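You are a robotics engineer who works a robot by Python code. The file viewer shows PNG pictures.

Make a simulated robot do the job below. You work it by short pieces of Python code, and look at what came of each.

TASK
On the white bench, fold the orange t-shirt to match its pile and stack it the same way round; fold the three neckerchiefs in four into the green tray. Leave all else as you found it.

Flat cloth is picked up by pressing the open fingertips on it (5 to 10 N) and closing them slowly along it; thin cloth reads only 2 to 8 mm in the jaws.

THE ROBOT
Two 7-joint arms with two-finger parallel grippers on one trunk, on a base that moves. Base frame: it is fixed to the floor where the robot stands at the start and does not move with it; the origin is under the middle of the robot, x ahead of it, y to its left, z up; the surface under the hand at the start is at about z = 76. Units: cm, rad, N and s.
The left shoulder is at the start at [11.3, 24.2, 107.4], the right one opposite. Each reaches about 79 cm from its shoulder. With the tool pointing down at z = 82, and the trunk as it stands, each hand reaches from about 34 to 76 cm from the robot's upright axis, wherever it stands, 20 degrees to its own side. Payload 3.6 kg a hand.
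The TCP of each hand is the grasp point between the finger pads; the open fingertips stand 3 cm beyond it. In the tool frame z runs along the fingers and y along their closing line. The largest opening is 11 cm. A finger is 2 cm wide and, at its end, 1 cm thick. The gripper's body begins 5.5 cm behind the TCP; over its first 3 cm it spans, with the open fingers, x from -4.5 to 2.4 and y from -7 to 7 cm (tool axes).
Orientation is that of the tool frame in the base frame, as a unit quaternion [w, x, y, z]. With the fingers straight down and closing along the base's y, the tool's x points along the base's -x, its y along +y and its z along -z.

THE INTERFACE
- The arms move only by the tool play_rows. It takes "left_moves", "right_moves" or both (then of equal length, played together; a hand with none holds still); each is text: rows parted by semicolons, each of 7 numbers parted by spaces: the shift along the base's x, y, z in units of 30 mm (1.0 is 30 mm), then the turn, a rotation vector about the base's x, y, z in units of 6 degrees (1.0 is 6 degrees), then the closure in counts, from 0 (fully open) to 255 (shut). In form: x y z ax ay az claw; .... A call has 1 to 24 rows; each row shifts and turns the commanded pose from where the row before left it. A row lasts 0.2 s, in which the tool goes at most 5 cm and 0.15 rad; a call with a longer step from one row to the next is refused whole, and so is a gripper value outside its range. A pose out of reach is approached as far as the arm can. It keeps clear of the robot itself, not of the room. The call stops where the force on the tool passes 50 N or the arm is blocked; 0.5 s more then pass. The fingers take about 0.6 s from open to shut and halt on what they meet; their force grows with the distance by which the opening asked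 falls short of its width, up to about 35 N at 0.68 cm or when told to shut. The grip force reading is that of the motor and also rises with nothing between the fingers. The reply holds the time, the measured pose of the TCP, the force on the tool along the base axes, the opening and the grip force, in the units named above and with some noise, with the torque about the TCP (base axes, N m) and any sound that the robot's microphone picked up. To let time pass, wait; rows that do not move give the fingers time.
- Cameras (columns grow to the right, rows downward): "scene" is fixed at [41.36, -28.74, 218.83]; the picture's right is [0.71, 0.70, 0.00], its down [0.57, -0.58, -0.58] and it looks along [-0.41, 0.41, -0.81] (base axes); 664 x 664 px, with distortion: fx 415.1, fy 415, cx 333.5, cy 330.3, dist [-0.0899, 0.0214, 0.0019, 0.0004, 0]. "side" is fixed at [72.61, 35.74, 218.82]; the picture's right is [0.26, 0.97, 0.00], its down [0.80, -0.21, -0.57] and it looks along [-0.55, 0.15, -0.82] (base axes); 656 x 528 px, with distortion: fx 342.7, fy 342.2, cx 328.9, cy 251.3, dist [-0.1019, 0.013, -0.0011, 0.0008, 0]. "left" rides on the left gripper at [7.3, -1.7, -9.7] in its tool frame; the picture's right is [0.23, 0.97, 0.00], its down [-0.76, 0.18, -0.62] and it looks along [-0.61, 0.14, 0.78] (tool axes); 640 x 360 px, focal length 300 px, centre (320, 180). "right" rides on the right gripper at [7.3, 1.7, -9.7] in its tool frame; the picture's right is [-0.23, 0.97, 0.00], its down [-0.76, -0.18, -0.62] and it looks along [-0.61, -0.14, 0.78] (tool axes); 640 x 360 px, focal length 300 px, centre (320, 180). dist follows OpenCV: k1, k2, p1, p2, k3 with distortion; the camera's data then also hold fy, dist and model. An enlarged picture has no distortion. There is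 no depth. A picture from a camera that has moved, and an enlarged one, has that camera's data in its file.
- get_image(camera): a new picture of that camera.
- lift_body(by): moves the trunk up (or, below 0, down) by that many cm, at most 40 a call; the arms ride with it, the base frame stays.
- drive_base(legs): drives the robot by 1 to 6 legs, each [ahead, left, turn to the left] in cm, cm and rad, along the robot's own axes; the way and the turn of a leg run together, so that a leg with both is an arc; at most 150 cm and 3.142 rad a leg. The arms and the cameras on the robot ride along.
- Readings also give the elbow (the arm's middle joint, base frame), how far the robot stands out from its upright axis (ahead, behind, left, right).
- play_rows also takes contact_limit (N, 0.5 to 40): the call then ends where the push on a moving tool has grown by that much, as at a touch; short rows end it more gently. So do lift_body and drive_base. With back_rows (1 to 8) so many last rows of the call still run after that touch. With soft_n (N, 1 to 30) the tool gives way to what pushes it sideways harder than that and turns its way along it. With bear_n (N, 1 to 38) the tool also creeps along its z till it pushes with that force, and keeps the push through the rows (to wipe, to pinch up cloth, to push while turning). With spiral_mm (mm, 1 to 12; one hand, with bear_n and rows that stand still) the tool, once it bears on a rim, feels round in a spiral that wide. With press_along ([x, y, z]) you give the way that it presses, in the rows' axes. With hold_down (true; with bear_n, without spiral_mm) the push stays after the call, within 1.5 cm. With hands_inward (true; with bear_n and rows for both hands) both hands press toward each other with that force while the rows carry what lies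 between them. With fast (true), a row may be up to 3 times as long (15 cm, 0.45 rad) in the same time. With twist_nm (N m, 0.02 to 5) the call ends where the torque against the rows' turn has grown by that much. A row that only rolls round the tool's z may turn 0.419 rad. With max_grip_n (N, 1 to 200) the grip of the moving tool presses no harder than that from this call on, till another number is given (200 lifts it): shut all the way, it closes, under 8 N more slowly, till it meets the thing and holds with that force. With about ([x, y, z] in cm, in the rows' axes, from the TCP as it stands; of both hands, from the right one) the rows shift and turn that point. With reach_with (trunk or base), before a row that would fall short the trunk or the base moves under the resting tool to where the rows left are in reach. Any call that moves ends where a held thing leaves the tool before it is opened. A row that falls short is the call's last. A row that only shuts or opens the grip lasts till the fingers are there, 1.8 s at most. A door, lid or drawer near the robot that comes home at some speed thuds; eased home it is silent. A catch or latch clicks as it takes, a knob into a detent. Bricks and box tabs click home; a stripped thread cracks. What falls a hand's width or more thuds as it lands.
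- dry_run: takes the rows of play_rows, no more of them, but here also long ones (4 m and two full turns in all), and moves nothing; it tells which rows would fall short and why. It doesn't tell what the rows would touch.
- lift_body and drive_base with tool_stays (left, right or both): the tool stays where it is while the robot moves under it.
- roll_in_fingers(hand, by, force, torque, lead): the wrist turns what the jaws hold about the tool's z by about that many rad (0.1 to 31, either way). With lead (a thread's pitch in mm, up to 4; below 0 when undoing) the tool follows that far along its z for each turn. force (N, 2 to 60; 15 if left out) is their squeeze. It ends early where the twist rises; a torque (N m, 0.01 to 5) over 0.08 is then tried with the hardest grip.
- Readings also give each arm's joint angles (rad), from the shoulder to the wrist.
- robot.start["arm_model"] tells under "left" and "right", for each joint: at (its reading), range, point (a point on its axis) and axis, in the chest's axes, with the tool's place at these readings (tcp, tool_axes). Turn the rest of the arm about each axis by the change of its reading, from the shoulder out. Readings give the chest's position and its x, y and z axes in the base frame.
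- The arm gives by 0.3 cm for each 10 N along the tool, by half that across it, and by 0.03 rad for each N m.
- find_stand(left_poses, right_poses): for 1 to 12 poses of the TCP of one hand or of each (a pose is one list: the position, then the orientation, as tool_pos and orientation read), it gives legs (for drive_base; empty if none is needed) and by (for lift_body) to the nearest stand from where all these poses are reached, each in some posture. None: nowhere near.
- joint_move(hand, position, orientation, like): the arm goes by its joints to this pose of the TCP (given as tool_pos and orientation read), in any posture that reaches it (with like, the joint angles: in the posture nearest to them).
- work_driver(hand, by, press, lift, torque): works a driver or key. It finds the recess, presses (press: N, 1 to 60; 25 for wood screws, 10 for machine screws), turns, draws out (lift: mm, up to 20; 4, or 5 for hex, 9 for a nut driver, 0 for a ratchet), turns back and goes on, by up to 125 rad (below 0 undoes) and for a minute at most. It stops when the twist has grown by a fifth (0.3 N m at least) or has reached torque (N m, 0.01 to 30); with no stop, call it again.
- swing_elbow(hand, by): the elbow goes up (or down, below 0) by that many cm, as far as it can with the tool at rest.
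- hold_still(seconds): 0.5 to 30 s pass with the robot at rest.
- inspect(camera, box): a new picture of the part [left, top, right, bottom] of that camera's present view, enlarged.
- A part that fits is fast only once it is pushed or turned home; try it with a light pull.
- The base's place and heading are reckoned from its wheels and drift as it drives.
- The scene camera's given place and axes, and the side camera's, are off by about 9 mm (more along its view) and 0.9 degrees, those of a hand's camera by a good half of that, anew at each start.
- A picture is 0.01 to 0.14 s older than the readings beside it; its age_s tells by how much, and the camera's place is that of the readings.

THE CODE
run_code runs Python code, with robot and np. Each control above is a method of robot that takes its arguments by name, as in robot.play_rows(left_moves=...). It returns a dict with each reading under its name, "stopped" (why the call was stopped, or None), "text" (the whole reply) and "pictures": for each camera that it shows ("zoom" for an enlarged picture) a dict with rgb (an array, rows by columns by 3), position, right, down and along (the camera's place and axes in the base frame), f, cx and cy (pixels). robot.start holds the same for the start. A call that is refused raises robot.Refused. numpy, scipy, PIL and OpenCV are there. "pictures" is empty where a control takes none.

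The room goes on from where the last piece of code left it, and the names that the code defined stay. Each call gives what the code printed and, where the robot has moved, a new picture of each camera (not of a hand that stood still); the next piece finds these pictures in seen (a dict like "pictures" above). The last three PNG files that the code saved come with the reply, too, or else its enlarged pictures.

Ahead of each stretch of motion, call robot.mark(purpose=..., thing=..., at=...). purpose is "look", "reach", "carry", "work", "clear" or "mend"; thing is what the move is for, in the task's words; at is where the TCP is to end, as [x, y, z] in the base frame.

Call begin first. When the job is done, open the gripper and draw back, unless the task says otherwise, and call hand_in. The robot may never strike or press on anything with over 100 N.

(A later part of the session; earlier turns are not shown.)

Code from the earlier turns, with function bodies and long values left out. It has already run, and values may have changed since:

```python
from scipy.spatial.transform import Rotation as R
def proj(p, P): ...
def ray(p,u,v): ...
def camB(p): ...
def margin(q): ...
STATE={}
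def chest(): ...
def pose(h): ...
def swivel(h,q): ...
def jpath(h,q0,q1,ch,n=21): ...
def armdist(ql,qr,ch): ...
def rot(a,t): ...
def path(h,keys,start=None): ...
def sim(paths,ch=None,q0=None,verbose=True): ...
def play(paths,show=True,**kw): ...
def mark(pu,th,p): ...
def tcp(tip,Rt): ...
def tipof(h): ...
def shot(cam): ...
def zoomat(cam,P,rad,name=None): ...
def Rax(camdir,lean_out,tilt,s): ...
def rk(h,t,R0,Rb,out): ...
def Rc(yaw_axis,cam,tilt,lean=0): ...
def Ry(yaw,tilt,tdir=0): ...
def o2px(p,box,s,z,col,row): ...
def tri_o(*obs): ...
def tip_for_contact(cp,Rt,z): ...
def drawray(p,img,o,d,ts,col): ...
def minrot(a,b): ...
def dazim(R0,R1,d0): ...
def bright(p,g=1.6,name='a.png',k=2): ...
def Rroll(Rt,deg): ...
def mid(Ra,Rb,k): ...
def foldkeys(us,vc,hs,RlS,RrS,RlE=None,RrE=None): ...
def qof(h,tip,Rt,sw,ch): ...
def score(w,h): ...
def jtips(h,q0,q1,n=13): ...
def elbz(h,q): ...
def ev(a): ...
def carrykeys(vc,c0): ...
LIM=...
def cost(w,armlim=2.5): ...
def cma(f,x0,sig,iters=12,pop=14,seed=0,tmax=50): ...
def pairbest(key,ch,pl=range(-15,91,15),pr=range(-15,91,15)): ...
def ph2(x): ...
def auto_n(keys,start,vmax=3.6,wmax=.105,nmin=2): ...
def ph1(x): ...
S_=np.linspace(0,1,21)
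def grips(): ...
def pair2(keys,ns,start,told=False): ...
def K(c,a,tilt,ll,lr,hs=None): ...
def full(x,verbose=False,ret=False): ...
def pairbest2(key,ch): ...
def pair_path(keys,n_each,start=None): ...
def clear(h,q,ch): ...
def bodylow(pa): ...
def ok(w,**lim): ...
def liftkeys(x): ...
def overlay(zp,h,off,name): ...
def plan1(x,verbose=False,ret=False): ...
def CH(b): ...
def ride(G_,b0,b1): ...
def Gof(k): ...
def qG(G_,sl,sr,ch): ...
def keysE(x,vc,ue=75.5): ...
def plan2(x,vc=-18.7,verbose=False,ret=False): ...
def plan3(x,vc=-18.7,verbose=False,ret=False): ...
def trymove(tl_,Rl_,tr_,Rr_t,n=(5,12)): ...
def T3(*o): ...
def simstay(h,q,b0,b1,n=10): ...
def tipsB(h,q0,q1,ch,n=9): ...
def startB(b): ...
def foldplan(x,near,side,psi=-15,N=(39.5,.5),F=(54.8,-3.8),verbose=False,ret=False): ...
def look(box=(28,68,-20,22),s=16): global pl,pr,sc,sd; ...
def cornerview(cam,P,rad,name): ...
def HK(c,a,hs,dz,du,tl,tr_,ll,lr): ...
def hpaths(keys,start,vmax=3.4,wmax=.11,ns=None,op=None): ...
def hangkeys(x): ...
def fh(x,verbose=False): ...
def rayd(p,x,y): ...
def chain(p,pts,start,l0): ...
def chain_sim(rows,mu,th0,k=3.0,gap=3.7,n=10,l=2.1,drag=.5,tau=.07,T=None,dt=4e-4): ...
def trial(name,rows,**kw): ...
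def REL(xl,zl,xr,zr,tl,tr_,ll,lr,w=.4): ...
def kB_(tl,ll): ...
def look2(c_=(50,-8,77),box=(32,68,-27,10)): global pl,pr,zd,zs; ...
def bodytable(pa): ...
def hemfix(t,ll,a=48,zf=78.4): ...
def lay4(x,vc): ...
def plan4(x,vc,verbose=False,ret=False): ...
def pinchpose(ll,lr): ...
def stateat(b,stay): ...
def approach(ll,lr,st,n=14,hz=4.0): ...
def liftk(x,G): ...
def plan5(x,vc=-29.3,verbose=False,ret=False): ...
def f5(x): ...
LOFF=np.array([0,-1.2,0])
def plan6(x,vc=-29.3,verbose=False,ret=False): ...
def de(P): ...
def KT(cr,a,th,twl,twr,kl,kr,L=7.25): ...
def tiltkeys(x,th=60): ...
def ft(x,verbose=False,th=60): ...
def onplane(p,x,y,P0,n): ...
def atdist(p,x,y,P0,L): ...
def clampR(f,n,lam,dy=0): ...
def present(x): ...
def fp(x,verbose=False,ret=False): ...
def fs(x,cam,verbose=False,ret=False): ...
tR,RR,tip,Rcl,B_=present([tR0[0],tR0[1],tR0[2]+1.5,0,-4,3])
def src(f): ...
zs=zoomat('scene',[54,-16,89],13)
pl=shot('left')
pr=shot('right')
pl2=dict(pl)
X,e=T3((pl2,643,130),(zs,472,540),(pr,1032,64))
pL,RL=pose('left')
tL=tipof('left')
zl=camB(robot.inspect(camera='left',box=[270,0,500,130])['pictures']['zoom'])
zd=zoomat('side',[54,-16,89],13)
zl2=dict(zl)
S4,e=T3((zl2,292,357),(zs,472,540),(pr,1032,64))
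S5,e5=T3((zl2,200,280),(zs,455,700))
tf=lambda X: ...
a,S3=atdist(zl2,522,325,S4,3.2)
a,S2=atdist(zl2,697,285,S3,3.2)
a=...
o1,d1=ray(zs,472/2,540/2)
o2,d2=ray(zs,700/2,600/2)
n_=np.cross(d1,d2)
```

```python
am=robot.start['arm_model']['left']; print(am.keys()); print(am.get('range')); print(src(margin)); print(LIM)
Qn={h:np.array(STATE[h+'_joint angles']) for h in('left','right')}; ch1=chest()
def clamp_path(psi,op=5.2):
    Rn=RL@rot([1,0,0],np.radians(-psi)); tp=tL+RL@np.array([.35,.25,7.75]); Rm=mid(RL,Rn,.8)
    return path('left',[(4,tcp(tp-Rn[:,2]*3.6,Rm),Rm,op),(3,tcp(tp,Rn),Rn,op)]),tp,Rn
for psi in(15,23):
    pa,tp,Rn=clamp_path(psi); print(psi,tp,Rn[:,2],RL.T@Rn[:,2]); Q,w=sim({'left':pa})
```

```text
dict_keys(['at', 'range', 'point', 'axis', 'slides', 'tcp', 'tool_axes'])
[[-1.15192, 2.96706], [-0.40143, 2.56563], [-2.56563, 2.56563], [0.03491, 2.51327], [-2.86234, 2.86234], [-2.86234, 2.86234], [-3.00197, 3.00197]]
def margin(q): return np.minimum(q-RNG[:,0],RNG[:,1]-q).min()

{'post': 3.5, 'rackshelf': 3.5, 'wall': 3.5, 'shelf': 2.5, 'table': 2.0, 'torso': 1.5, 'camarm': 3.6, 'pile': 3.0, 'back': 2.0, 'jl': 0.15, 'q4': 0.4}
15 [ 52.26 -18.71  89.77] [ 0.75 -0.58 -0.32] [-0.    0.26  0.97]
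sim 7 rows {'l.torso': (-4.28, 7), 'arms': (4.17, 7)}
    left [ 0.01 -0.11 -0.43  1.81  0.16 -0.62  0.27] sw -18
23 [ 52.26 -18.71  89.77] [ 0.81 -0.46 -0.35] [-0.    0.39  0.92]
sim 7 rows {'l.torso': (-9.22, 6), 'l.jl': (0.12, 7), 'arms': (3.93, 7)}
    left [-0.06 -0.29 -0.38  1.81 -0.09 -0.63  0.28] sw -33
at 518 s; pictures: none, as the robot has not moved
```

```python
tR0=tipof('right'); RR0=pose('right')[1]
_,tp0,Rn0=clamp_path(23)
def both_clamp(yaw,sh,op=5.2):
    Z=rot([0,0,1],np.radians(yaw)); c=tp0-LOFF; sh=np.array(sh,float)
    tR1=c+Z@(tR0-c)+sh; RR1=Z@RR0; tp=tp0+sh; Rn=Z@Rn0
    paR=path('right',[(5,tcp(tR1,RR1),RR1,None),(3,None,None,None)])
    paL=path('left',[(5,tcp(tp-Rn[:,2]*4.2,Rn),Rn,op),(3,tcp(tp,Rn),Rn,op)])
    return paL,paR,tR1,RR1,tp,Rn
for yaw,sh in((-20,[0,1.5,0]),(-23,[-1,2,.5]),(-18,[-1,3,1]),(-23,[0,3,1.5])):
    paL,paR,tR1,RR1,tp,Rn=both_clamp(yaw,sh); print(yaw,sh,tR1,tp,np.degrees(R.from_matrix(Rn@RL.T).magnitude()).round(1)); Q,w=sim({'left':paL,'right':paR})
```

```text
-20 [0, 1.5, 0] [ 58.54 -12.42  97.44] [ 52.26 -17.21  89.77] 9.2
sim 8 rows {'r.torso': (4.43, 5), 'r.camarm': (1.82, 5), 'arms': (3.77, 8)}
    left [ 0.17  0.21 -0.57  1.84  0.5  -0.67  0.26] sw 11
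    right [ 1.03 -0.1  -1.01  1.4   1.02 -2.08  0.  ] sw 35
-23 [-1, 2, 0.5] [ 57.72 -12.25  97.94] [ 51.26 -16.71  90.27] 9.3
sim 8 rows {'r.torso': (4.09, 5), 'r.camarm': (1.15, 8), 'arms': (3.75, 8)}
    left [ 0.18  0.28 -0.6   1.88  0.57 -0.67  0.25] sw 16
    right [ 1.02 -0.12 -1.    1.42  1.03 -2.17  0.1 ] sw 34
-18 [-1, 3, 1] [ 57.41 -10.7   98.44] [ 51.26 -15.71  90.77] 9.7
sim 8 rows {'l.torso': (4.63, 8), 'r.torso': (4.05, 8), 'r.camarm': (1.55, 5), 'arms': (3.79, 8)}
    left [ 0.1   0.2  -0.53  1.93  0.47 -0.72  0.29] sw 8
    right [ 1.03 -0.13 -1.02  1.43  1.05 -2.14  0.03] sw 35
-23 [0, 3, 1.5] [ 58.72 -11.25  98.94] [ 52.26 -15.71  91.27] 9.3
sim 8 rows {'r.torso': (3.77, 5), 'r.camarm': (1.28, 5), 'arms': (3.75, 8)}
    left [ 0.21  0.31 -0.59  1.9   0.62 -0.69  0.27] sw 20
    right [ 1.06 -0.16 -1.    1.35  1.03 -2.15  0.08] sw 34
at 518 s; pictures: none, as the robot has not moved
```

```python
for sw in(15,22,30):
    pre2=tp0-Rn0[:,2]*4.6; ql=qof('left',pre2,Rn0,sw,ch1); jp=jpath('left',Qn['left'],ql,ch1); da=min(armdist(Qn['left']+(ql-Qn['left'])*s,Qn['right'],ch1) for s in S_)
    print(sw,ql,jp,round(da,1)); sim({'left':path('left',[(3,tcp(tp0,Rn0),Rn0,None)],(tcp(pre2,Rn0),Rn0,0))},q0={'left':ql,'right':Qn['right']})
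print(jtips('left',Qn['left'],qof('left',pre2,Rn0,22,ch1),6).round(1))
```

```text
15 [ 0.26  0.31 -0.99  2.   -0.28 -1.1   1.44] (np.float64(2.5), np.float64(90.4), {'post': 15.2, 'rackshelf': 25.2, 'wall': 37.5, 'shelf': 24.7, 'table': 10.1, 'torso': 3.6, 'camarm': 7.0, 'pile': 13.9, 'back': 42.9}) 5.4
sim 3 rows {'l.torso': (4.38, 1), 'arms': (3.93, 3)}
    left [ 0.36  0.25 -0.98  1.81 -0.28 -1.01  1.46] sw 19
22 [ 0.35  0.36 -1.09  2.   -0.25 -1.17  1.57] (np.float64(2.7), np.float64(90.3), {'post': 14.8, 'rackshelf': 23.9, 'wall': 37.5, 'shelf': 24.7, 'table': 10.3, 'torso': 4.6, 'camarm': 7.0, 'pile': 13.8, 'back': 42.9}) 5.4
sim 3 rows {'arms': (3.93, 3)}
    left [ 0.44  0.29 -1.09  1.81 -0.26 -1.07  1.59] sw 26
30 [ 0.46  0.41 -1.21  2.   -0.22 -1.25  1.72] (np.float64(2.9), np.float64(90.2), {'post': 12.3, 'rackshelf': 22.3, 'wall': 37.5, 'shelf': 24.7, 'table': 10.4, 'torso': 5.6, 'camarm': 7.0, 'pile': 13.8, 'back': 42.9}) 5.4
sim 3 rows {'arms': (3.93, 3)}
    left [ 0.54  0.34 -1.21  1.81 -0.23 -1.15  1.73] sw 34
[[ 47.7 -12.8  92.1]
 [ 46.7 -14.9  90.4]
 [ 46.4 -16.1  89.3]
 [ 46.8 -16.6  88.9]
 [ 47.6 -16.6  89.6]
 [ 48.5 -16.5  91.5]]
at 518 s; pictures: none, as the robot has not moved
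```

```python
def both_clamp(x,op=5.2):
    rv=np.radians(x[:3]); Z=R.from_rotvec(rv).as_matrix(); c=tp0-LOFF; sh=np.array(x[3:6],float)
    tR1=c+Z@(tR0-c)+sh; RR1=Z@RR0; tp=tp0+sh; Rn=Z@Rn0
    paR=path('right',[(5,tcp(tR1,RR1),RR1,None),(3,None,None,None)])
    paL=path('left',[(5,tcp(tp-Rn[:,2]*4.4,Rn),Rn,op),(3,tcp(tp,Rn),Rn,op)])
    return paL,paR,tR1,RR1,tp,Rn
def fb(x,verbose=False):
    paL,paR,*_=both_clamp(x); Q,w=sim({'left':paL,'right':paR},ch=ch1,q0=Qn,verbose=verbose)
    return cost(w)+.02*(x[0]**2+x[1]**2)+.01*np.sum(np.array(x[3:6])**2)+.002*max(0,15-swivel('left',Q['left']))**2
best,m,s=cma(fb,[0,0,-12,1,2,0],[2,2,4,1.5,1.5,1.5],iters=22,pop=12,tmax=50); print(round(best[0],2),best[1]); fb(best[1],True)
```

```text
0.36 [  0.38   0.44 -16.55   4.5    1.93  -2.14]
sim 8 rows {'l.torso': (4.62, 8), 'r.shelf': (4.23, 8), 'r.torso': (4.04, 8), 'r.camarm': (3.37, 8), 'arms': (3.79, 8)}
    left [ 0.25  0.17 -0.55  1.66  0.49 -0.59  0.23] sw 13
    right [ 1.11 -0.16 -1.03  1.12  0.93 -1.78 -0.25] sw 38
at 518 s; pictures: none, as the robot has not moved
```

```python
xb=np.array([0,0,-16.5,4.3,2.0,-1.7]); paL,paR,tR1,RR1,tp,Rn=both_clamp(xb); Q,w=sim({'left':paL,'right':paR})
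if ok(w):
    mark('mend','yellow neckerchief',paL[-1][0]); r=play({'left':paL[:6],'right':paR[:6]})
    pl=shot('left'); pr=shot('right'); bright(pl,1.7,'a.png',2); bright(pr,1.4,'b.png',2); zs=zoomat('scene',[57,-15,88],11); bright(zs,1.1,'s.png',2)
```

```text
sim 8 rows {'l.torso': (4.64, 8), 'r.shelf': (4.55, 5), 'r.torso': (4.04, 5), 'r.camarm': (3.27, 5), 'arms': (3.8, 8)}
    left [ 0.24  0.17 -0.54  1.68  0.49 -0.59  0.24] sw 12
    right [ 1.11 -0.16 -1.03  1.14  0.93 -1.81 -0.23] sw 38
   left joints allow a turn about the tool's z of : [5.934, -1.047]
   right joints allow a turn about the tool's z of : [2.094, -2.967]
l tcp [ 51.79 -11.71  90.7 ] z [ 0.64 -0.68 -0.35] y [ 0.66  0.72 -0.19] open 5.29 grip 0.0 F [ 0.21  0.07 -1.2 ] 
    q [ 0.14  0.26 -0.51  1.87  0.52 -0.65  0.28] elb [18. 21. 95.] torso 6.4
r tcp [ 61.11 -11.38  98.43] z [ 0.5  -0.06 -0.86] y [-0.87 -0.06 -0.5 ] open 0.2 grip 34.5 F [ 0.07 -0.21  0.  ] 
    q [ 1.1  -0.16 -1.03  1.15  0.93 -1.82 -0.23] elb [ 31. -30. 110.] camarm 3.3
at 522 s; pictures: scene, right, left, side, a.png, b.png, s.png
```

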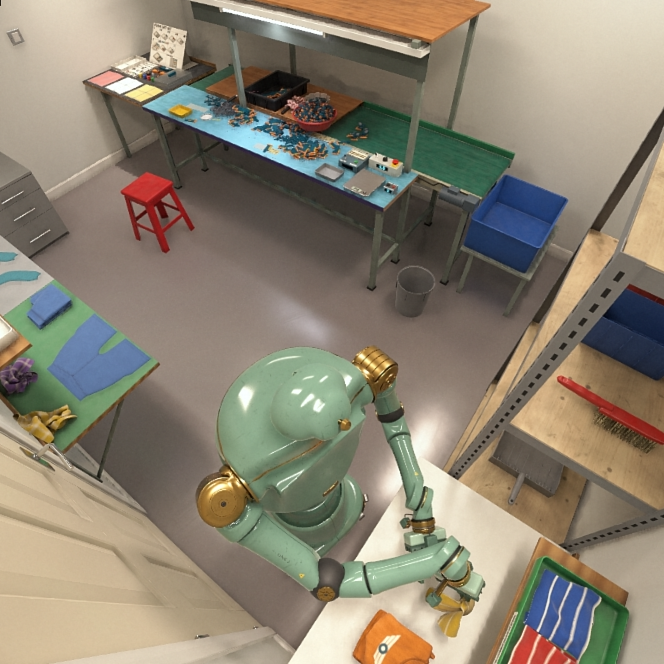

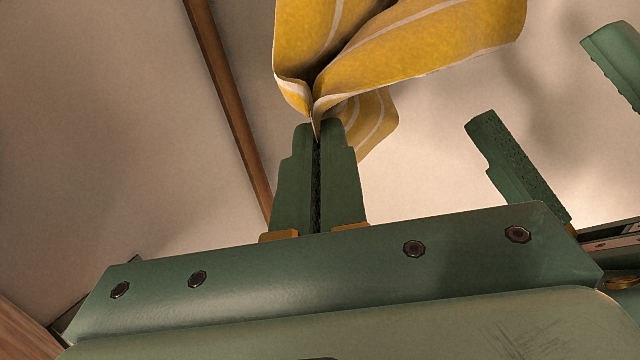

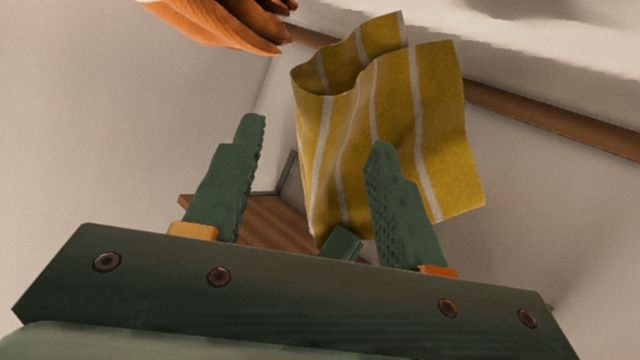

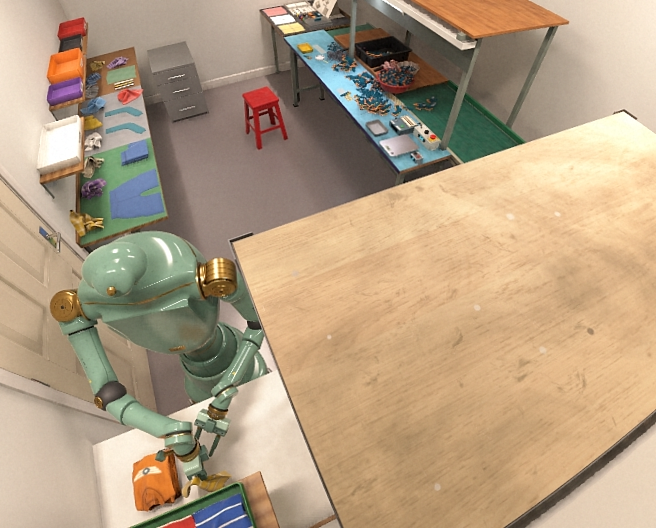

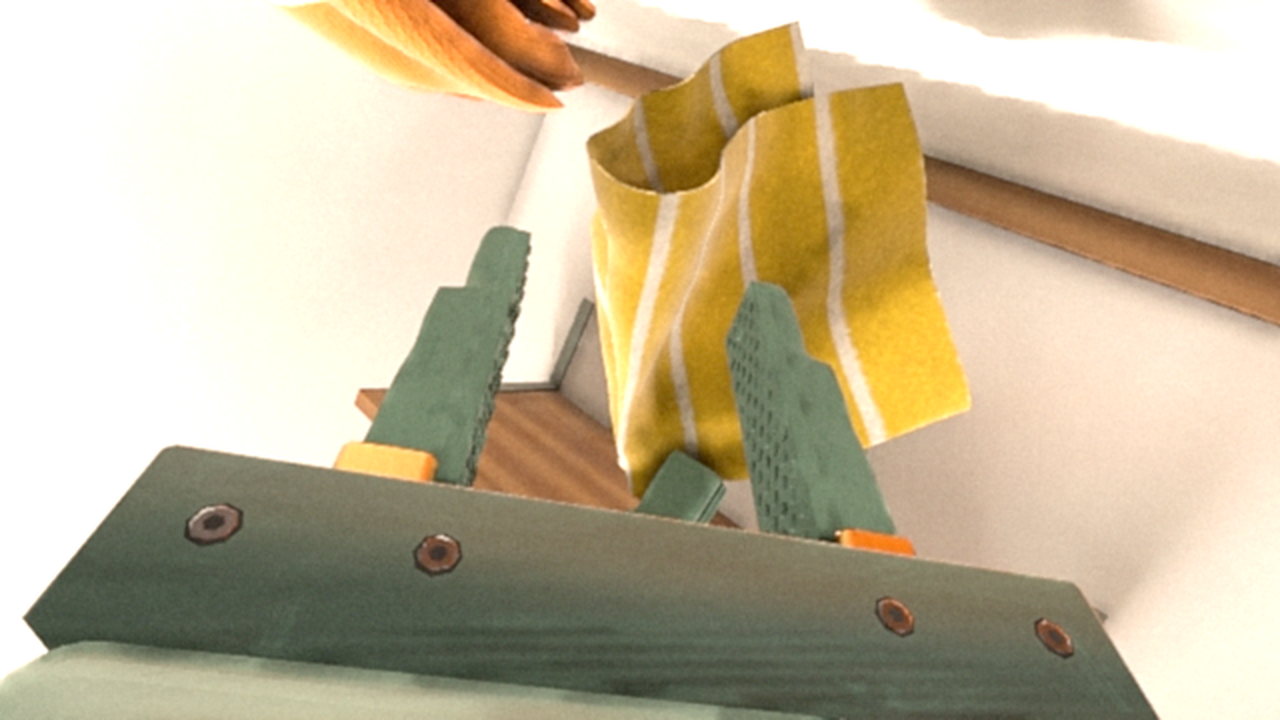

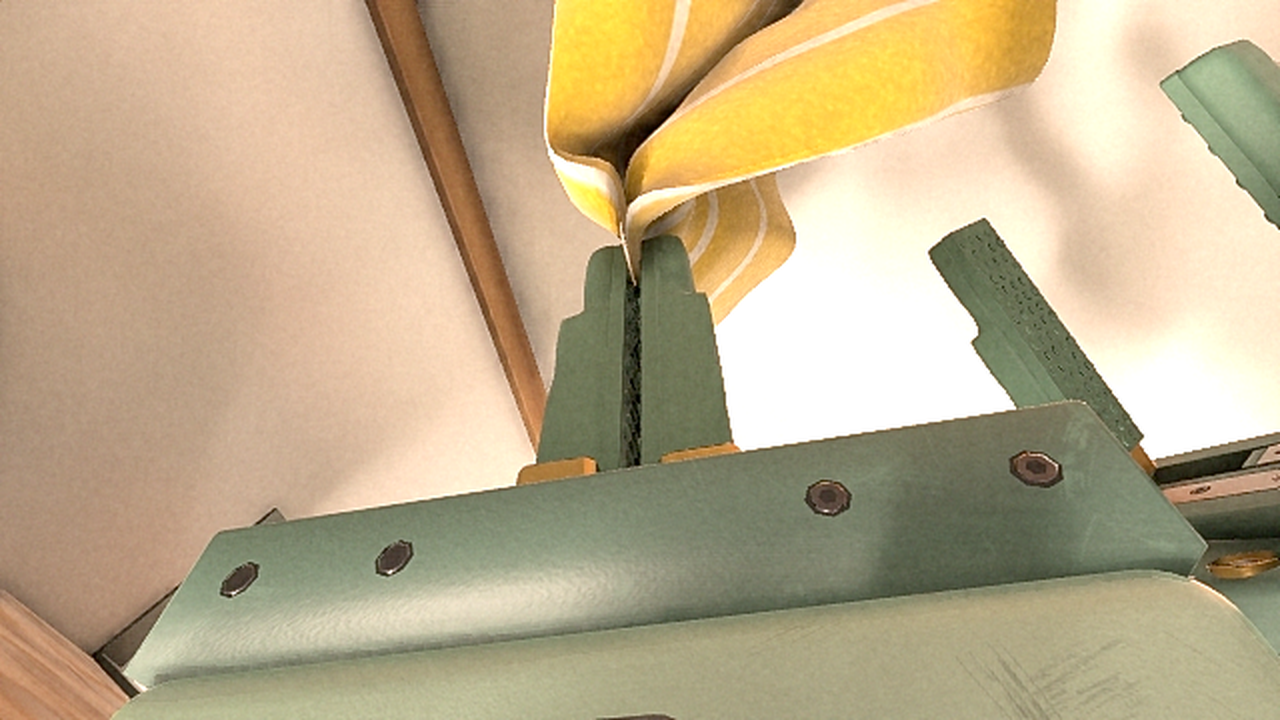

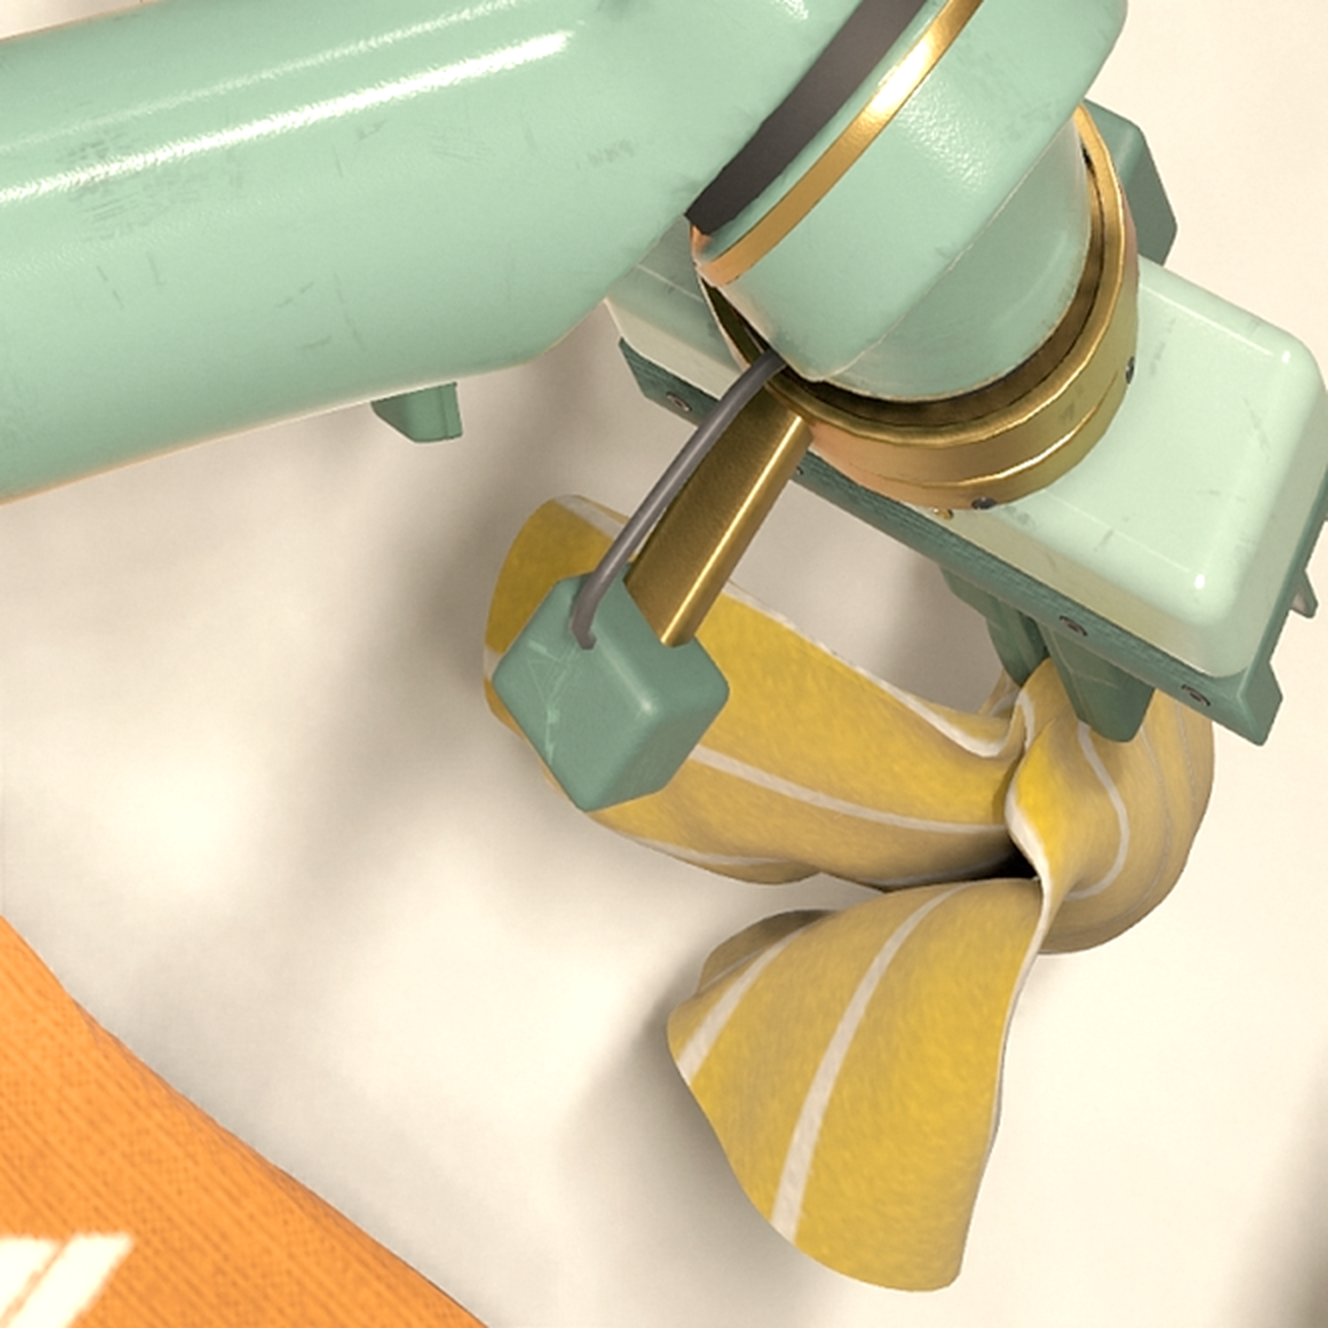

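```python
zl_old=zl2; tR1m=tipof('right'); RR1m=pose('right')[1]; Zm=RR1m@RR0.T
zo=dict(zl_old); zo['position']=tR1m+Zm@(zl_old['position']-tR0)
for k_ in('right','down','along'): zo[k_]=Zm@zl_old[k_]
zl=camB(robot.inspect(camera='left',box=[270,0,470,112])['pictures']['zoom']); bright(zl,1.8,'a.png',2); zl2=dict(zl); zl2['position']=zl['position']-LOFF
pl2=dict(pl); pl2['position']=pl['position']-LOFF; pL,RL=pose('left'); tL=tipof('left')
for nm,a,b in(('s4',(292,357),(671,194)),('s3',(522,325),(723,155)),('s2',(697,285),(754,118)),('s5',(200,280),(590,148)),('s6',(398,198),(638,102)),('s7',(635,115),(714,56))):
    X,e=T3((zo,*a),(pl2,*b)); print(nm,tf(X),e)
X,e=T3((pl2,671,194),(zs,560,502),(pr,1040,76)); print(tf(X),e); X,e=T3((pl2,590,148),(zs,490,665)); print(tf(X),e)
print('planned tip',RL.T@(tp-tL))
```

```text
s4 [1.45 0.49 1.71] [0.0, 0.0]
s3 [1.72 2.13 4.79] [0.01, 0.01]
s2 [2.03 3.51 8.25] [0.04, 0.04]
s5 [ 1.1  -1.72  4.38] [0.07, 0.07]
s6 [ 1.92 -0.48  7.47] [0.03, 0.03]
s7 [3.39 1.81 9.52] [0.02, 0.02]
[1.32 0.31 2.38] [0.3, 0.66, 0.36]
[ 1.2  -2.03  4.73] [0.35, 0.35]
planned tip [0.02 0.06 4.4 ]
at 522 s; pictures: a.png
```

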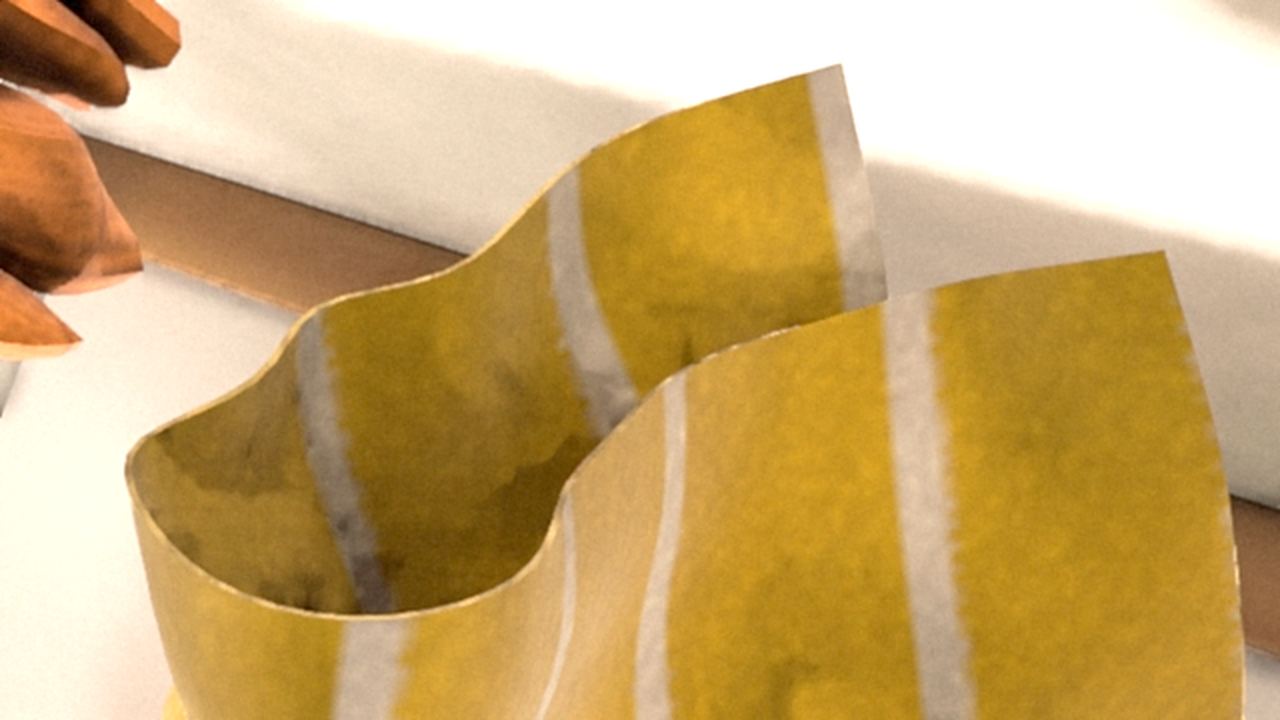

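```python
tp=tL+RL@np.array([.0,.12,4.3])
pa=path('left',[(3,tcp(tp,RL),RL,5.0),(5,None,None,1.3),(2,None,None,0),(3,None,None,0)]); Q,w=sim({'left':pa})
if ok(w):
    mark('mend','yellow neckerchief',pa[-1][0]); r=play({'left':pa})
    zl=camB(robot.inspect(camera='left',box=[220,0,500,190])['pictures']['zoom']); bright(zl,1.8,'a.png',2); pr=shot('right'); bright(pr,1.4,'b.png',2); zs=zoomat('scene',[57,-15,88],11); bright(zs,1.1,'s.png',2)
```

```text
sim 13 rows {'l.torso': (4.94, 3), 'arms': (3.84, 3)}
    left [ 0.25  0.19 -0.55  1.68  0.5  -0.58  0.24] sw 14
   left_mean force : [0.16, 0.2, -1.05]
   right_mean force : [0.18, -0.09, -0.28]
   left joints allow a turn about the tool's z of : [5.934, -0.873]
l tcp [ 54.56 -14.57  89.11] z [ 0.64 -0.68 -0.35] y [ 0.66  0.72 -0.2 ] open 0.22 grip 28.1 F [ 0.34  0.25 -1.  ] 
    q [ 0.25  0.19 -0.55  1.68  0.5  -0.58  0.24] elb [21. 18. 95.] torso 5.0
r tcp [ 61.1  -11.38  98.44] z [ 0.5  -0.05 -0.87] y [-0.87 -0.05 -0.5 ] open 0.2 grip 35.0 F [ 0.26 -0.24 -0.3 ] 
    q [ 1.1  -0.16 -1.03  1.15  0.93 -1.82 -0.23] elb [ 31. -30. 110.] camarm 3.3
at 531 s; pictures: scene, left, side, a.png, b.png, s.png
```

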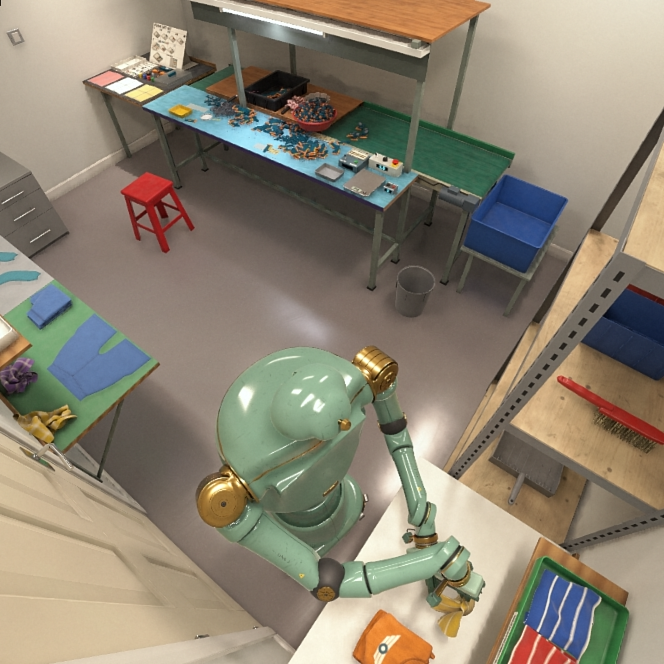

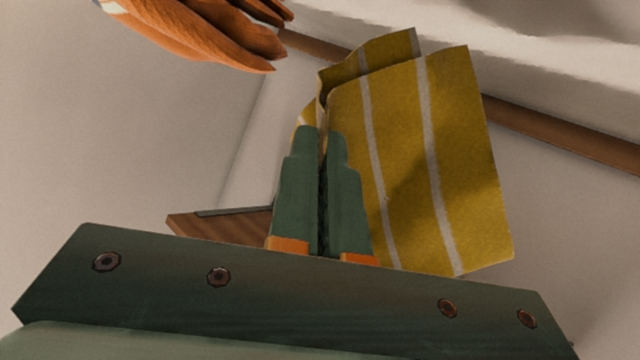

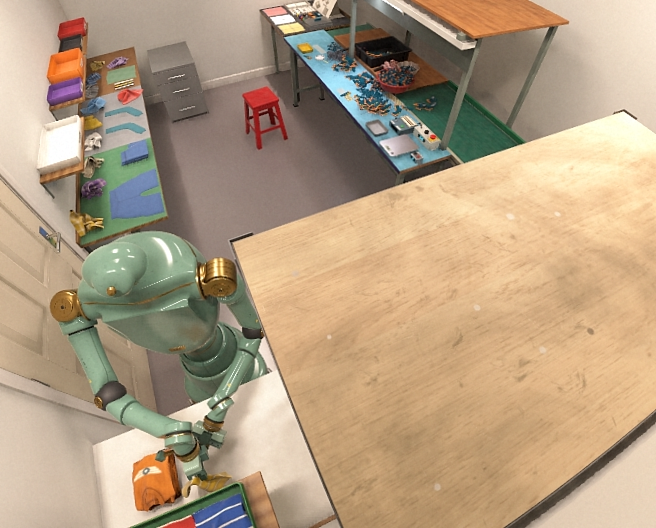

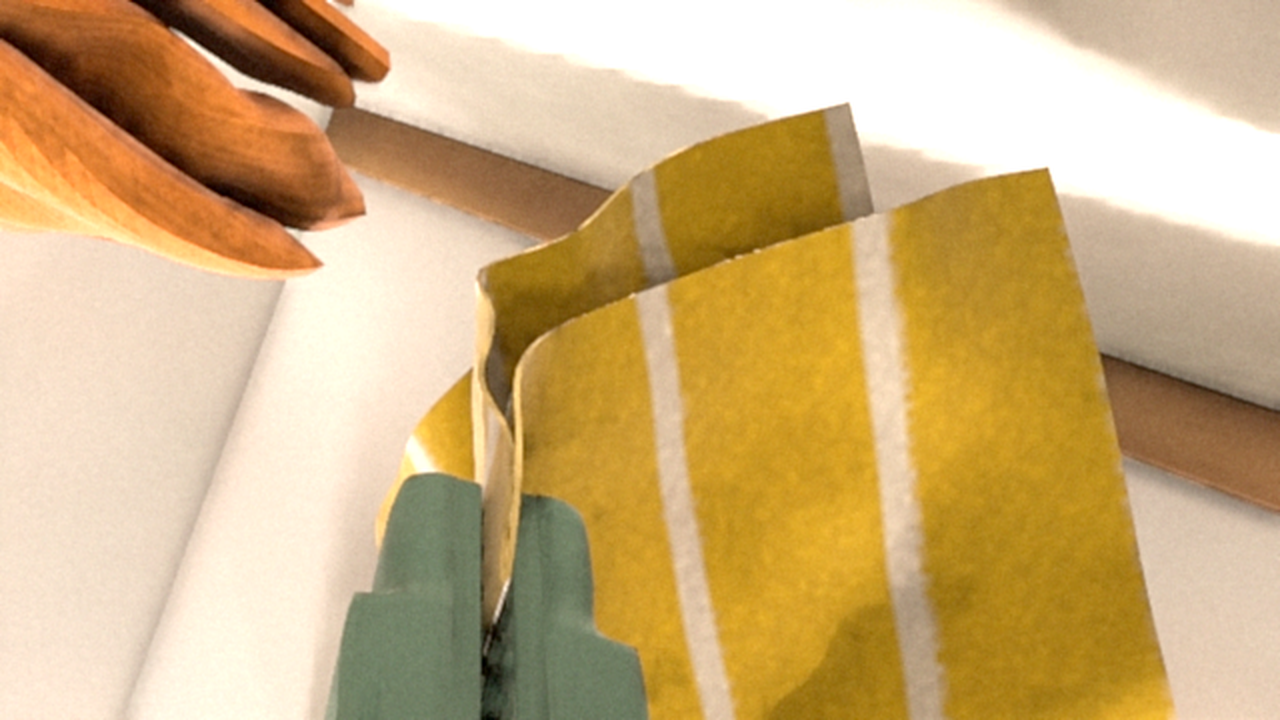

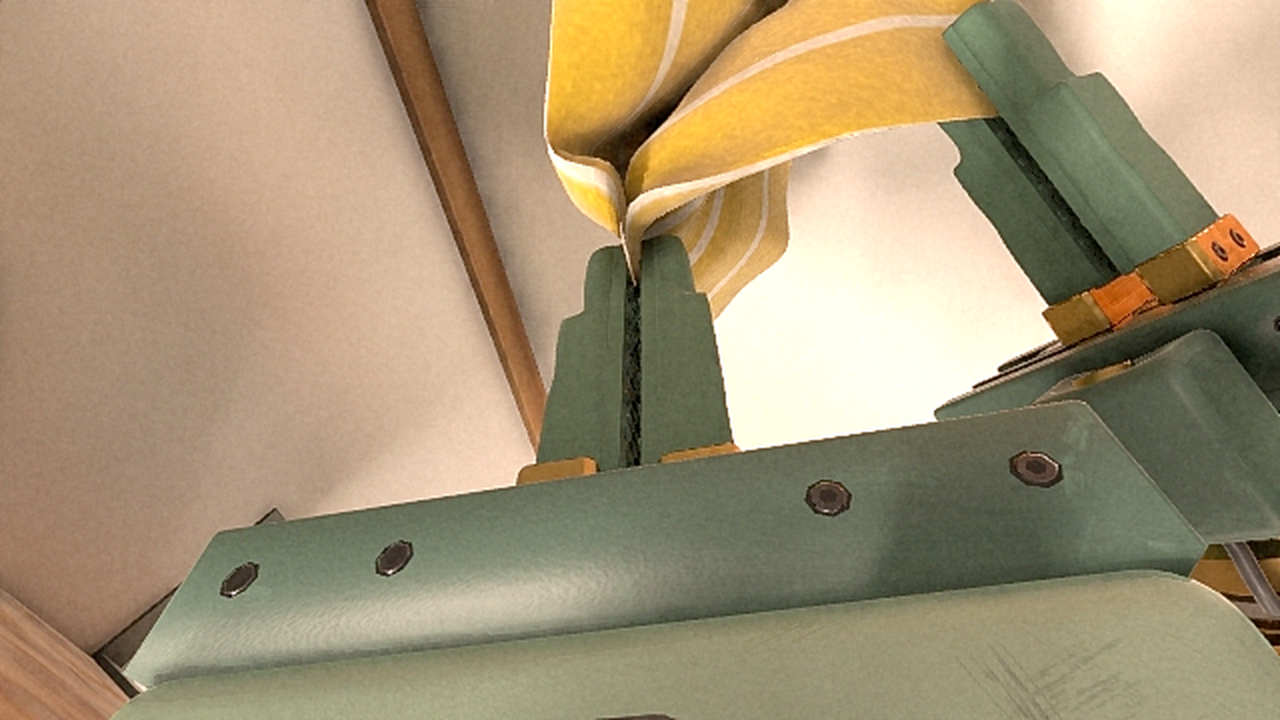

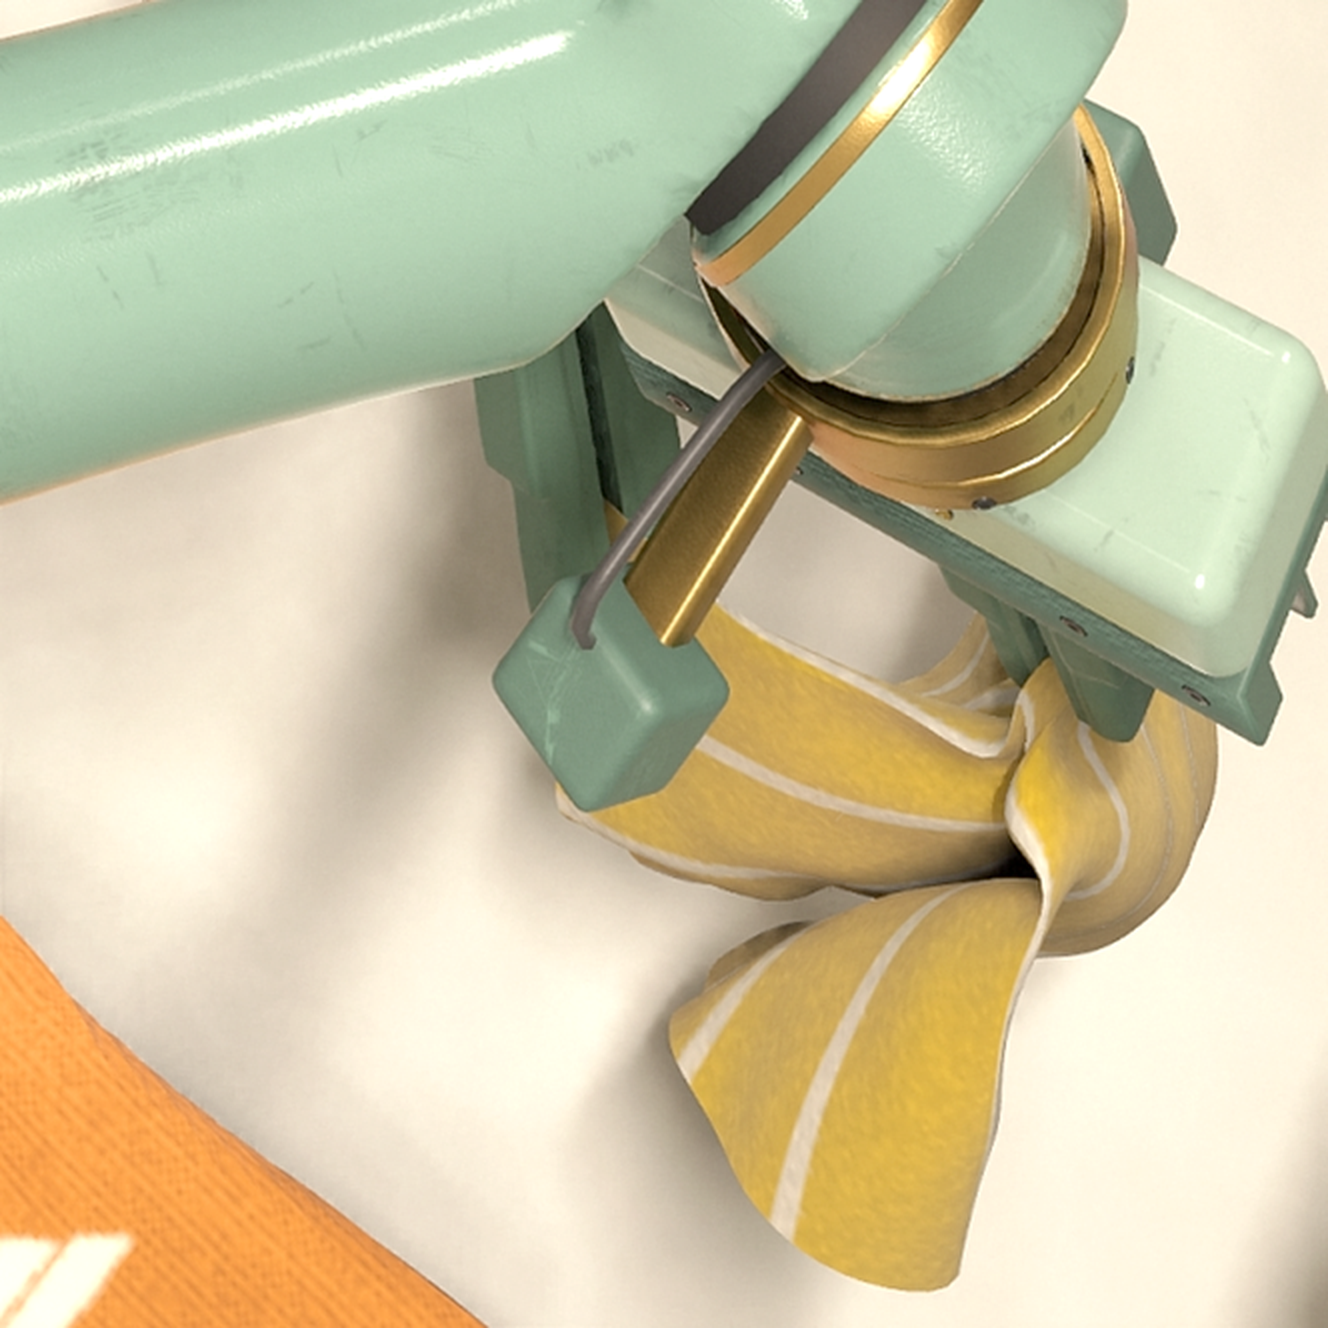

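```python
Qn={h:np.array(STATE[h+'_joint angles']) for h in('left','right')}; ch1=chest()
tL0=tipof('left'); RL0=pose('left')[1]; tR0=tipof('right'); RR0=pose('right')[1]
rel0=RL0.T@(tR0-(tL0-LOFF)); print(rel0,np.linalg.norm(rel0),RL0.round(2),RR0.round(2))
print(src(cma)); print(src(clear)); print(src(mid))
```

```text
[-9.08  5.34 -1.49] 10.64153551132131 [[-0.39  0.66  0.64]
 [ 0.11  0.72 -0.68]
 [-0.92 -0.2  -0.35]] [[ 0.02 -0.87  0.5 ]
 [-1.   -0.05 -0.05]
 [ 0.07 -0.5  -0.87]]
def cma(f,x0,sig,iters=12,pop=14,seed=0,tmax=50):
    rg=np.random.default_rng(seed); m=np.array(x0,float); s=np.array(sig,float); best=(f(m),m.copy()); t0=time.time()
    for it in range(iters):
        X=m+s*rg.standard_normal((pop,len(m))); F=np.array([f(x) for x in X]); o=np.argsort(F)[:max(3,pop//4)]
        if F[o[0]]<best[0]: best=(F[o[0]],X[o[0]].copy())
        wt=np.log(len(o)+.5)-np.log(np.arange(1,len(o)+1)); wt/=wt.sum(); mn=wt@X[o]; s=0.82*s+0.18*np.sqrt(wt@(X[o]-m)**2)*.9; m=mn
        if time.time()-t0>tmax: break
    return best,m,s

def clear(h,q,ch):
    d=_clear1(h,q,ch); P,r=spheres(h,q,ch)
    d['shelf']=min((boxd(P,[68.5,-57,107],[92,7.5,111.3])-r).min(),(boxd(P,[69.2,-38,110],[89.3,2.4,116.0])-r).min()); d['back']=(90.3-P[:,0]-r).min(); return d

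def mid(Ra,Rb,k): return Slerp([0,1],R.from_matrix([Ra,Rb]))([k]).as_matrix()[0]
at 531 s; pictures: none, as the robot has not moved
```

```python
def handover(x):
    u1,v1,z1,u2,v2,z2,a2,t2,l2,e1,e2,e3,ry,rt,rl=x[:15]
    R2=Rc(a2,1,t2,l2); R1=mid(RL0,R2,.5); P1=np.array([u1,v1,z1]); P2=np.array([u2,v2,z2])
    rel2=rel0+np.array([e1,e2,e3]); rel2*=min(1,10.5/np.linalg.norm(rel2)); rel1=(rel0+rel2)/2
    RR2=Rc(ry,-1,rt,rl); RR1=mid(RR0,RR2,.5)
    return [(P1+LOFF,P1+R1@rel1,R1,RR1),(P2+LOFF,P2+R2@rel2,R2,RR2)]
S0=(tL0,tR0,RL0,RR0)
def fh(x,verbose=False):
    ks=handover(x); pp=hpaths(ks,S0,vmax=4.5,wmax=.15); Q,w=sim(pp,ch=ch1,q0=Qn,verbose=verbose)
    A2=ks[1][1]; B2=ks[1][0]-LOFF
    return cost(w,armlim=2.6)+.02*(x[9]**2+.3*x[10]**2+x[11]**2)+.002*x[7]**2+.002*(x[8]-10)**2+.05*max(0,101-A2[2])**2+.05*max(0,96-ks[0][1][2])**2+.0002*(x[6]-20)**2+.002*np.sum((np.array(x[:3])-(tL0-LOFF+B2)/2)**2)+.0003*((x[12]+20)**2+x[13]**2+(x[14]-15)**2)+.002*max(0,20-swivel('left',Q['left']))**2
x0=[55,-8,95,53,0,103,35,15,0,0,-2,0,-10,20,20]; print(fh(x0,True))
best,m,s=cma(fh,x0,[2,3,2,2,4,2,10,8,8,.7,2,1,10,8,8],iters=40,pop=16,tmax=100); print(round(best[0],2),best[1]); fh(best[1],True); print([(k[0],k[1]) for k in handover(best[1])])
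```

```text
sim 10 rows {'l.post': (-3.05, 10), 'l.rackshelf': (2.39, 10), 'l.camarm': (-2.26, 8), 'l.jl': (-0.01, 8), 'r.shelf': (4.18, 4), 'r.torso': (3.76, 10), 'r.camarm': (2.47, 10), 'arms': (-2.21, 10)}
    left [ 1.25  0.49 -1.07  1.88  2.29 -2.83  1.63] sw 60
    right [ 1.17 -0.23 -0.77  1.22  1.24 -1.97 -0.06] sw 27
137.1406553012414
2.71 [ 51.58  -5.06  87.83  42.83   8.22  94.26  22.14   1.28 -21.97  -0.05  -1.36  -0.78 -17.79  19.8   45.59]
sim 8 rows {'l.post': (3.54, 8), 'l.camarm': (3.33, 8), 'r.torso': (2.08, 8), 'r.camarm': (3.36, 1), 'arms': (3.4, 2)}
    left [ 0.47  1.11 -0.64  2.37  1.58 -1.61  0.47] sw 74
    right [ 0.73 -0.09 -0.94  1.75  0.96 -1.53  0.02] sw 20
[(array([51.58, -6.26, 87.83]), array([58.53, -6.15, 95.5 ])), (array([42.83,  7.02, 94.26]), array([49.26,  2.62, 99.88]))]
at 531 s; pictures: none, as the robot has not moved
```

```python
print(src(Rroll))
def Rz_(yaw,down,rho,h='left'):
    """fingers along yaw (deg, to the left), down by 'down'; camera: rho=0 left, 90 up, -90 down, 180 right"""
    a,d,r_=np.radians([yaw,down,rho]); z=np.array([np.cos(a)*np.cos(d),np.sin(a)*np.cos(d),-np.sin(d)]); l=np.array([-np.sin(a),np.cos(a),0]); up=np.cross(z,l)
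    x=l*np.cos(r_)+up*np.sin(r_); return np.c_[x,np.cross(z,x),z]
def zparams(Rt):
    z=Rt[:,2]; a=np.arctan2(z[1],z[0]); l=np.array([-np.sin(a),np.cos(a),0]); up=np.cross(z,l)
    return np.round(np.degrees([a,-np.arcsin(z[2]),np.arctan2(Rt[:,0]@up,Rt[:,0]@l)]),1)
print(zparams(RL0),zparams(RR0))
def handover(x):
    u1,v1,z1,u2,v2,z2,a2,d2,r2,e1,e2,e3,ry,rt,rl=x[:15]
    R2=Rz_(a2,d2,r2); R1=mid(RL0,R2,.5); P1=np.array([u1,v1,z1]); P2=np.array([u2,v2,z2])
    rel2=rel0+np.array([e1,e2,e3]); rel2*=min(1,10.5/np.linalg.norm(rel2)); rel1=(rel0+rel2)/2
    RR2=Rc(ry,-1,rt,rl); RR1=mid(RR0,RR2,.5)
    return [(P1+LOFF,P1+R1@rel1,R1,RR1),(P2+LOFF,P2+R2@rel2,R2,RR2)]
def fh(x,verbose=False):
    ks=handover(x); pp=hpaths(ks,S0,vmax=4.5,wmax=.15); Q,w=sim(pp,ch=ch1,q0=Qn,verbose=verbose)
    A2=ks[1][1]; B2=ks[1][0]-LOFF
    return cost(w,armlim=2.6)+.02*(x[9]**2+.3*x[10]**2+.3*x[11]**2)+.001*(x[7]-35)**2+.001*(x[8]-25)**2+.05*max(0,101-A2[2])**2+.05*max(0,96-ks[0][1][2])**2+.0005*(x[6]+15)**2+.002*np.sum((np.array(x[:3])-(tL0-LOFF+B2)/2)**2)+.0003*((x[12]+20)**2+(x[13]-30)**2+(x[14]-15)**2)+.002*max(0,20-swivel('left',Q['left']))**2+.002*((x[3]-55)**2+(x[4]+3)**2)
x0=[56,-9,94,55,-3,102,-25,32,25,0,-1,0,-15,30,20]; print(fh(x0,True))
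best,m,s=cma(fh,x0,[2,3,2,2,4,2,8,6,8,.7,1.5,1.5,10,8,8],iters=40,pop=16,tmax=100); print(round(best[0],2),best[1]); fh(best[1],True); print([(k[0],k[1]) for k in handover(best[1])])
```

```text
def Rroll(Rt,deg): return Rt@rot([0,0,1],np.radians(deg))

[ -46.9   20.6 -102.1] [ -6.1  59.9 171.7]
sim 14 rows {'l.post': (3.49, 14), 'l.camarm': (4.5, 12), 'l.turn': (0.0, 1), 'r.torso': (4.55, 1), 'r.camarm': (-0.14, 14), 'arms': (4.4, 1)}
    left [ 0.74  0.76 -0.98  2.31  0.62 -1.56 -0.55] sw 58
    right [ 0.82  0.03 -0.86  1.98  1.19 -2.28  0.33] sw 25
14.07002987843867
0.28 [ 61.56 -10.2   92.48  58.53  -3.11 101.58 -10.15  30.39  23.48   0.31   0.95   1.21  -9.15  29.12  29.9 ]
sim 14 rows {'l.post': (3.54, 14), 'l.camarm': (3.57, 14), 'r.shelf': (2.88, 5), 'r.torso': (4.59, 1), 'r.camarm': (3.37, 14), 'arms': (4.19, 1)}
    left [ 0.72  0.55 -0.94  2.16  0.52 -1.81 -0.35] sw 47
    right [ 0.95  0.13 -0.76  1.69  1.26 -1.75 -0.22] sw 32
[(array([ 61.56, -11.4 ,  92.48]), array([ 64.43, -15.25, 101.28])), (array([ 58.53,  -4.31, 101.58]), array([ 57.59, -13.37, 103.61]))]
at 531 s; pictures: none, as the robot has not moved
```

```python
def fh(x,verbose=False):
    ks=handover(x); pp=hpaths(ks,S0,vmax=4.5,wmax=.15); Q,w=sim(pp,ch=ch1,q0=Qn,verbose=verbose)
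    A2=ks[1][1]; B2=ks[1][0]-LOFF
    return cost(w,armlim=2.6)+.03*(x[9]**2+.3*x[10]**2+.3*x[11]**2)+.001*(x[7]-38)**2+.001*(x[8]-45)**2+.05*max(0,106.5-B2[2])**2+.05*max(0,96-ks[0][1][2])**2+.0005*(x[6]+5)**2+.004*np.sum((np.array(x[:3])-(tL0-LOFF+B2)/2)**2)+.0003*((x[12]+20)**2+(x[13]-30)**2+(x[14]-15)**2)+.002*max(0,20-swivel('left',Q['left']))**2+.01*(x[3]-55)**2+.001*(x[4]+3)**2+.1*max(0,ks[0][1][0]-61)**2
x0=[58,-10,96,56,-4,106,-10,33,38,0,.5,.5,-10,30,33]; print(fh(x0,True))
best,m,s=cma(fh,x0,[2,3,2,2,3,1,6,5,8,.7,1.2,1.2,8,8,8],iters=45,pop=16,tmax=110); print(round(best[0],2),best[1]); fh(best[1],True); print([(k[0],k[1]) for k in handover(best[1])])
```

```text
sim 16 rows {'l.post': (2.38, 16), 'l.camarm': (3.16, 13), 'r.shelf': (4.77, 1), 'r.torso': (4.7, 1), 'r.camarm': (2.83, 15), 'arms': (4.24, 1)}
    left [ 0.88  0.53 -0.99  2.27  0.83 -2.13 -0.4 ] sw 50
    right [ 0.86  0.18 -0.7   1.94  1.32 -1.89 -0.1 ] sw 29
2.2995338990948473
0.48 [ 58.03  -9.71  92.99  54.45  -3.89 106.18  -9.35  29.55  45.9    0.11  -0.11   0.31 -10.78  37.89  34.38]
sim 16 rows {'l.post': (3.47, 16), 'l.camarm': (3.5, 14), 'l.turn': (0.0, 1), 'r.shelf': (4.91, 1), 'r.torso': (4.75, 1), 'r.camarm': (3.25, 3), 'arms': (4.13, 1)}
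    left [ 0.82  0.52 -1.01  2.33  0.72 -2.17 -0.51] sw 48
    right [ 0.77  0.26 -0.8   2.1   1.1  -1.72 -0.13] sw 32
[(array([ 58.03, -10.91,  92.99]), array([ 59.13, -16.36, 101.11])), (array([ 54.45,  -5.09, 106.18]), array([ 50.45, -13.37, 104.33]))]
at 531 s; pictures: none, as the robot has not moved
```

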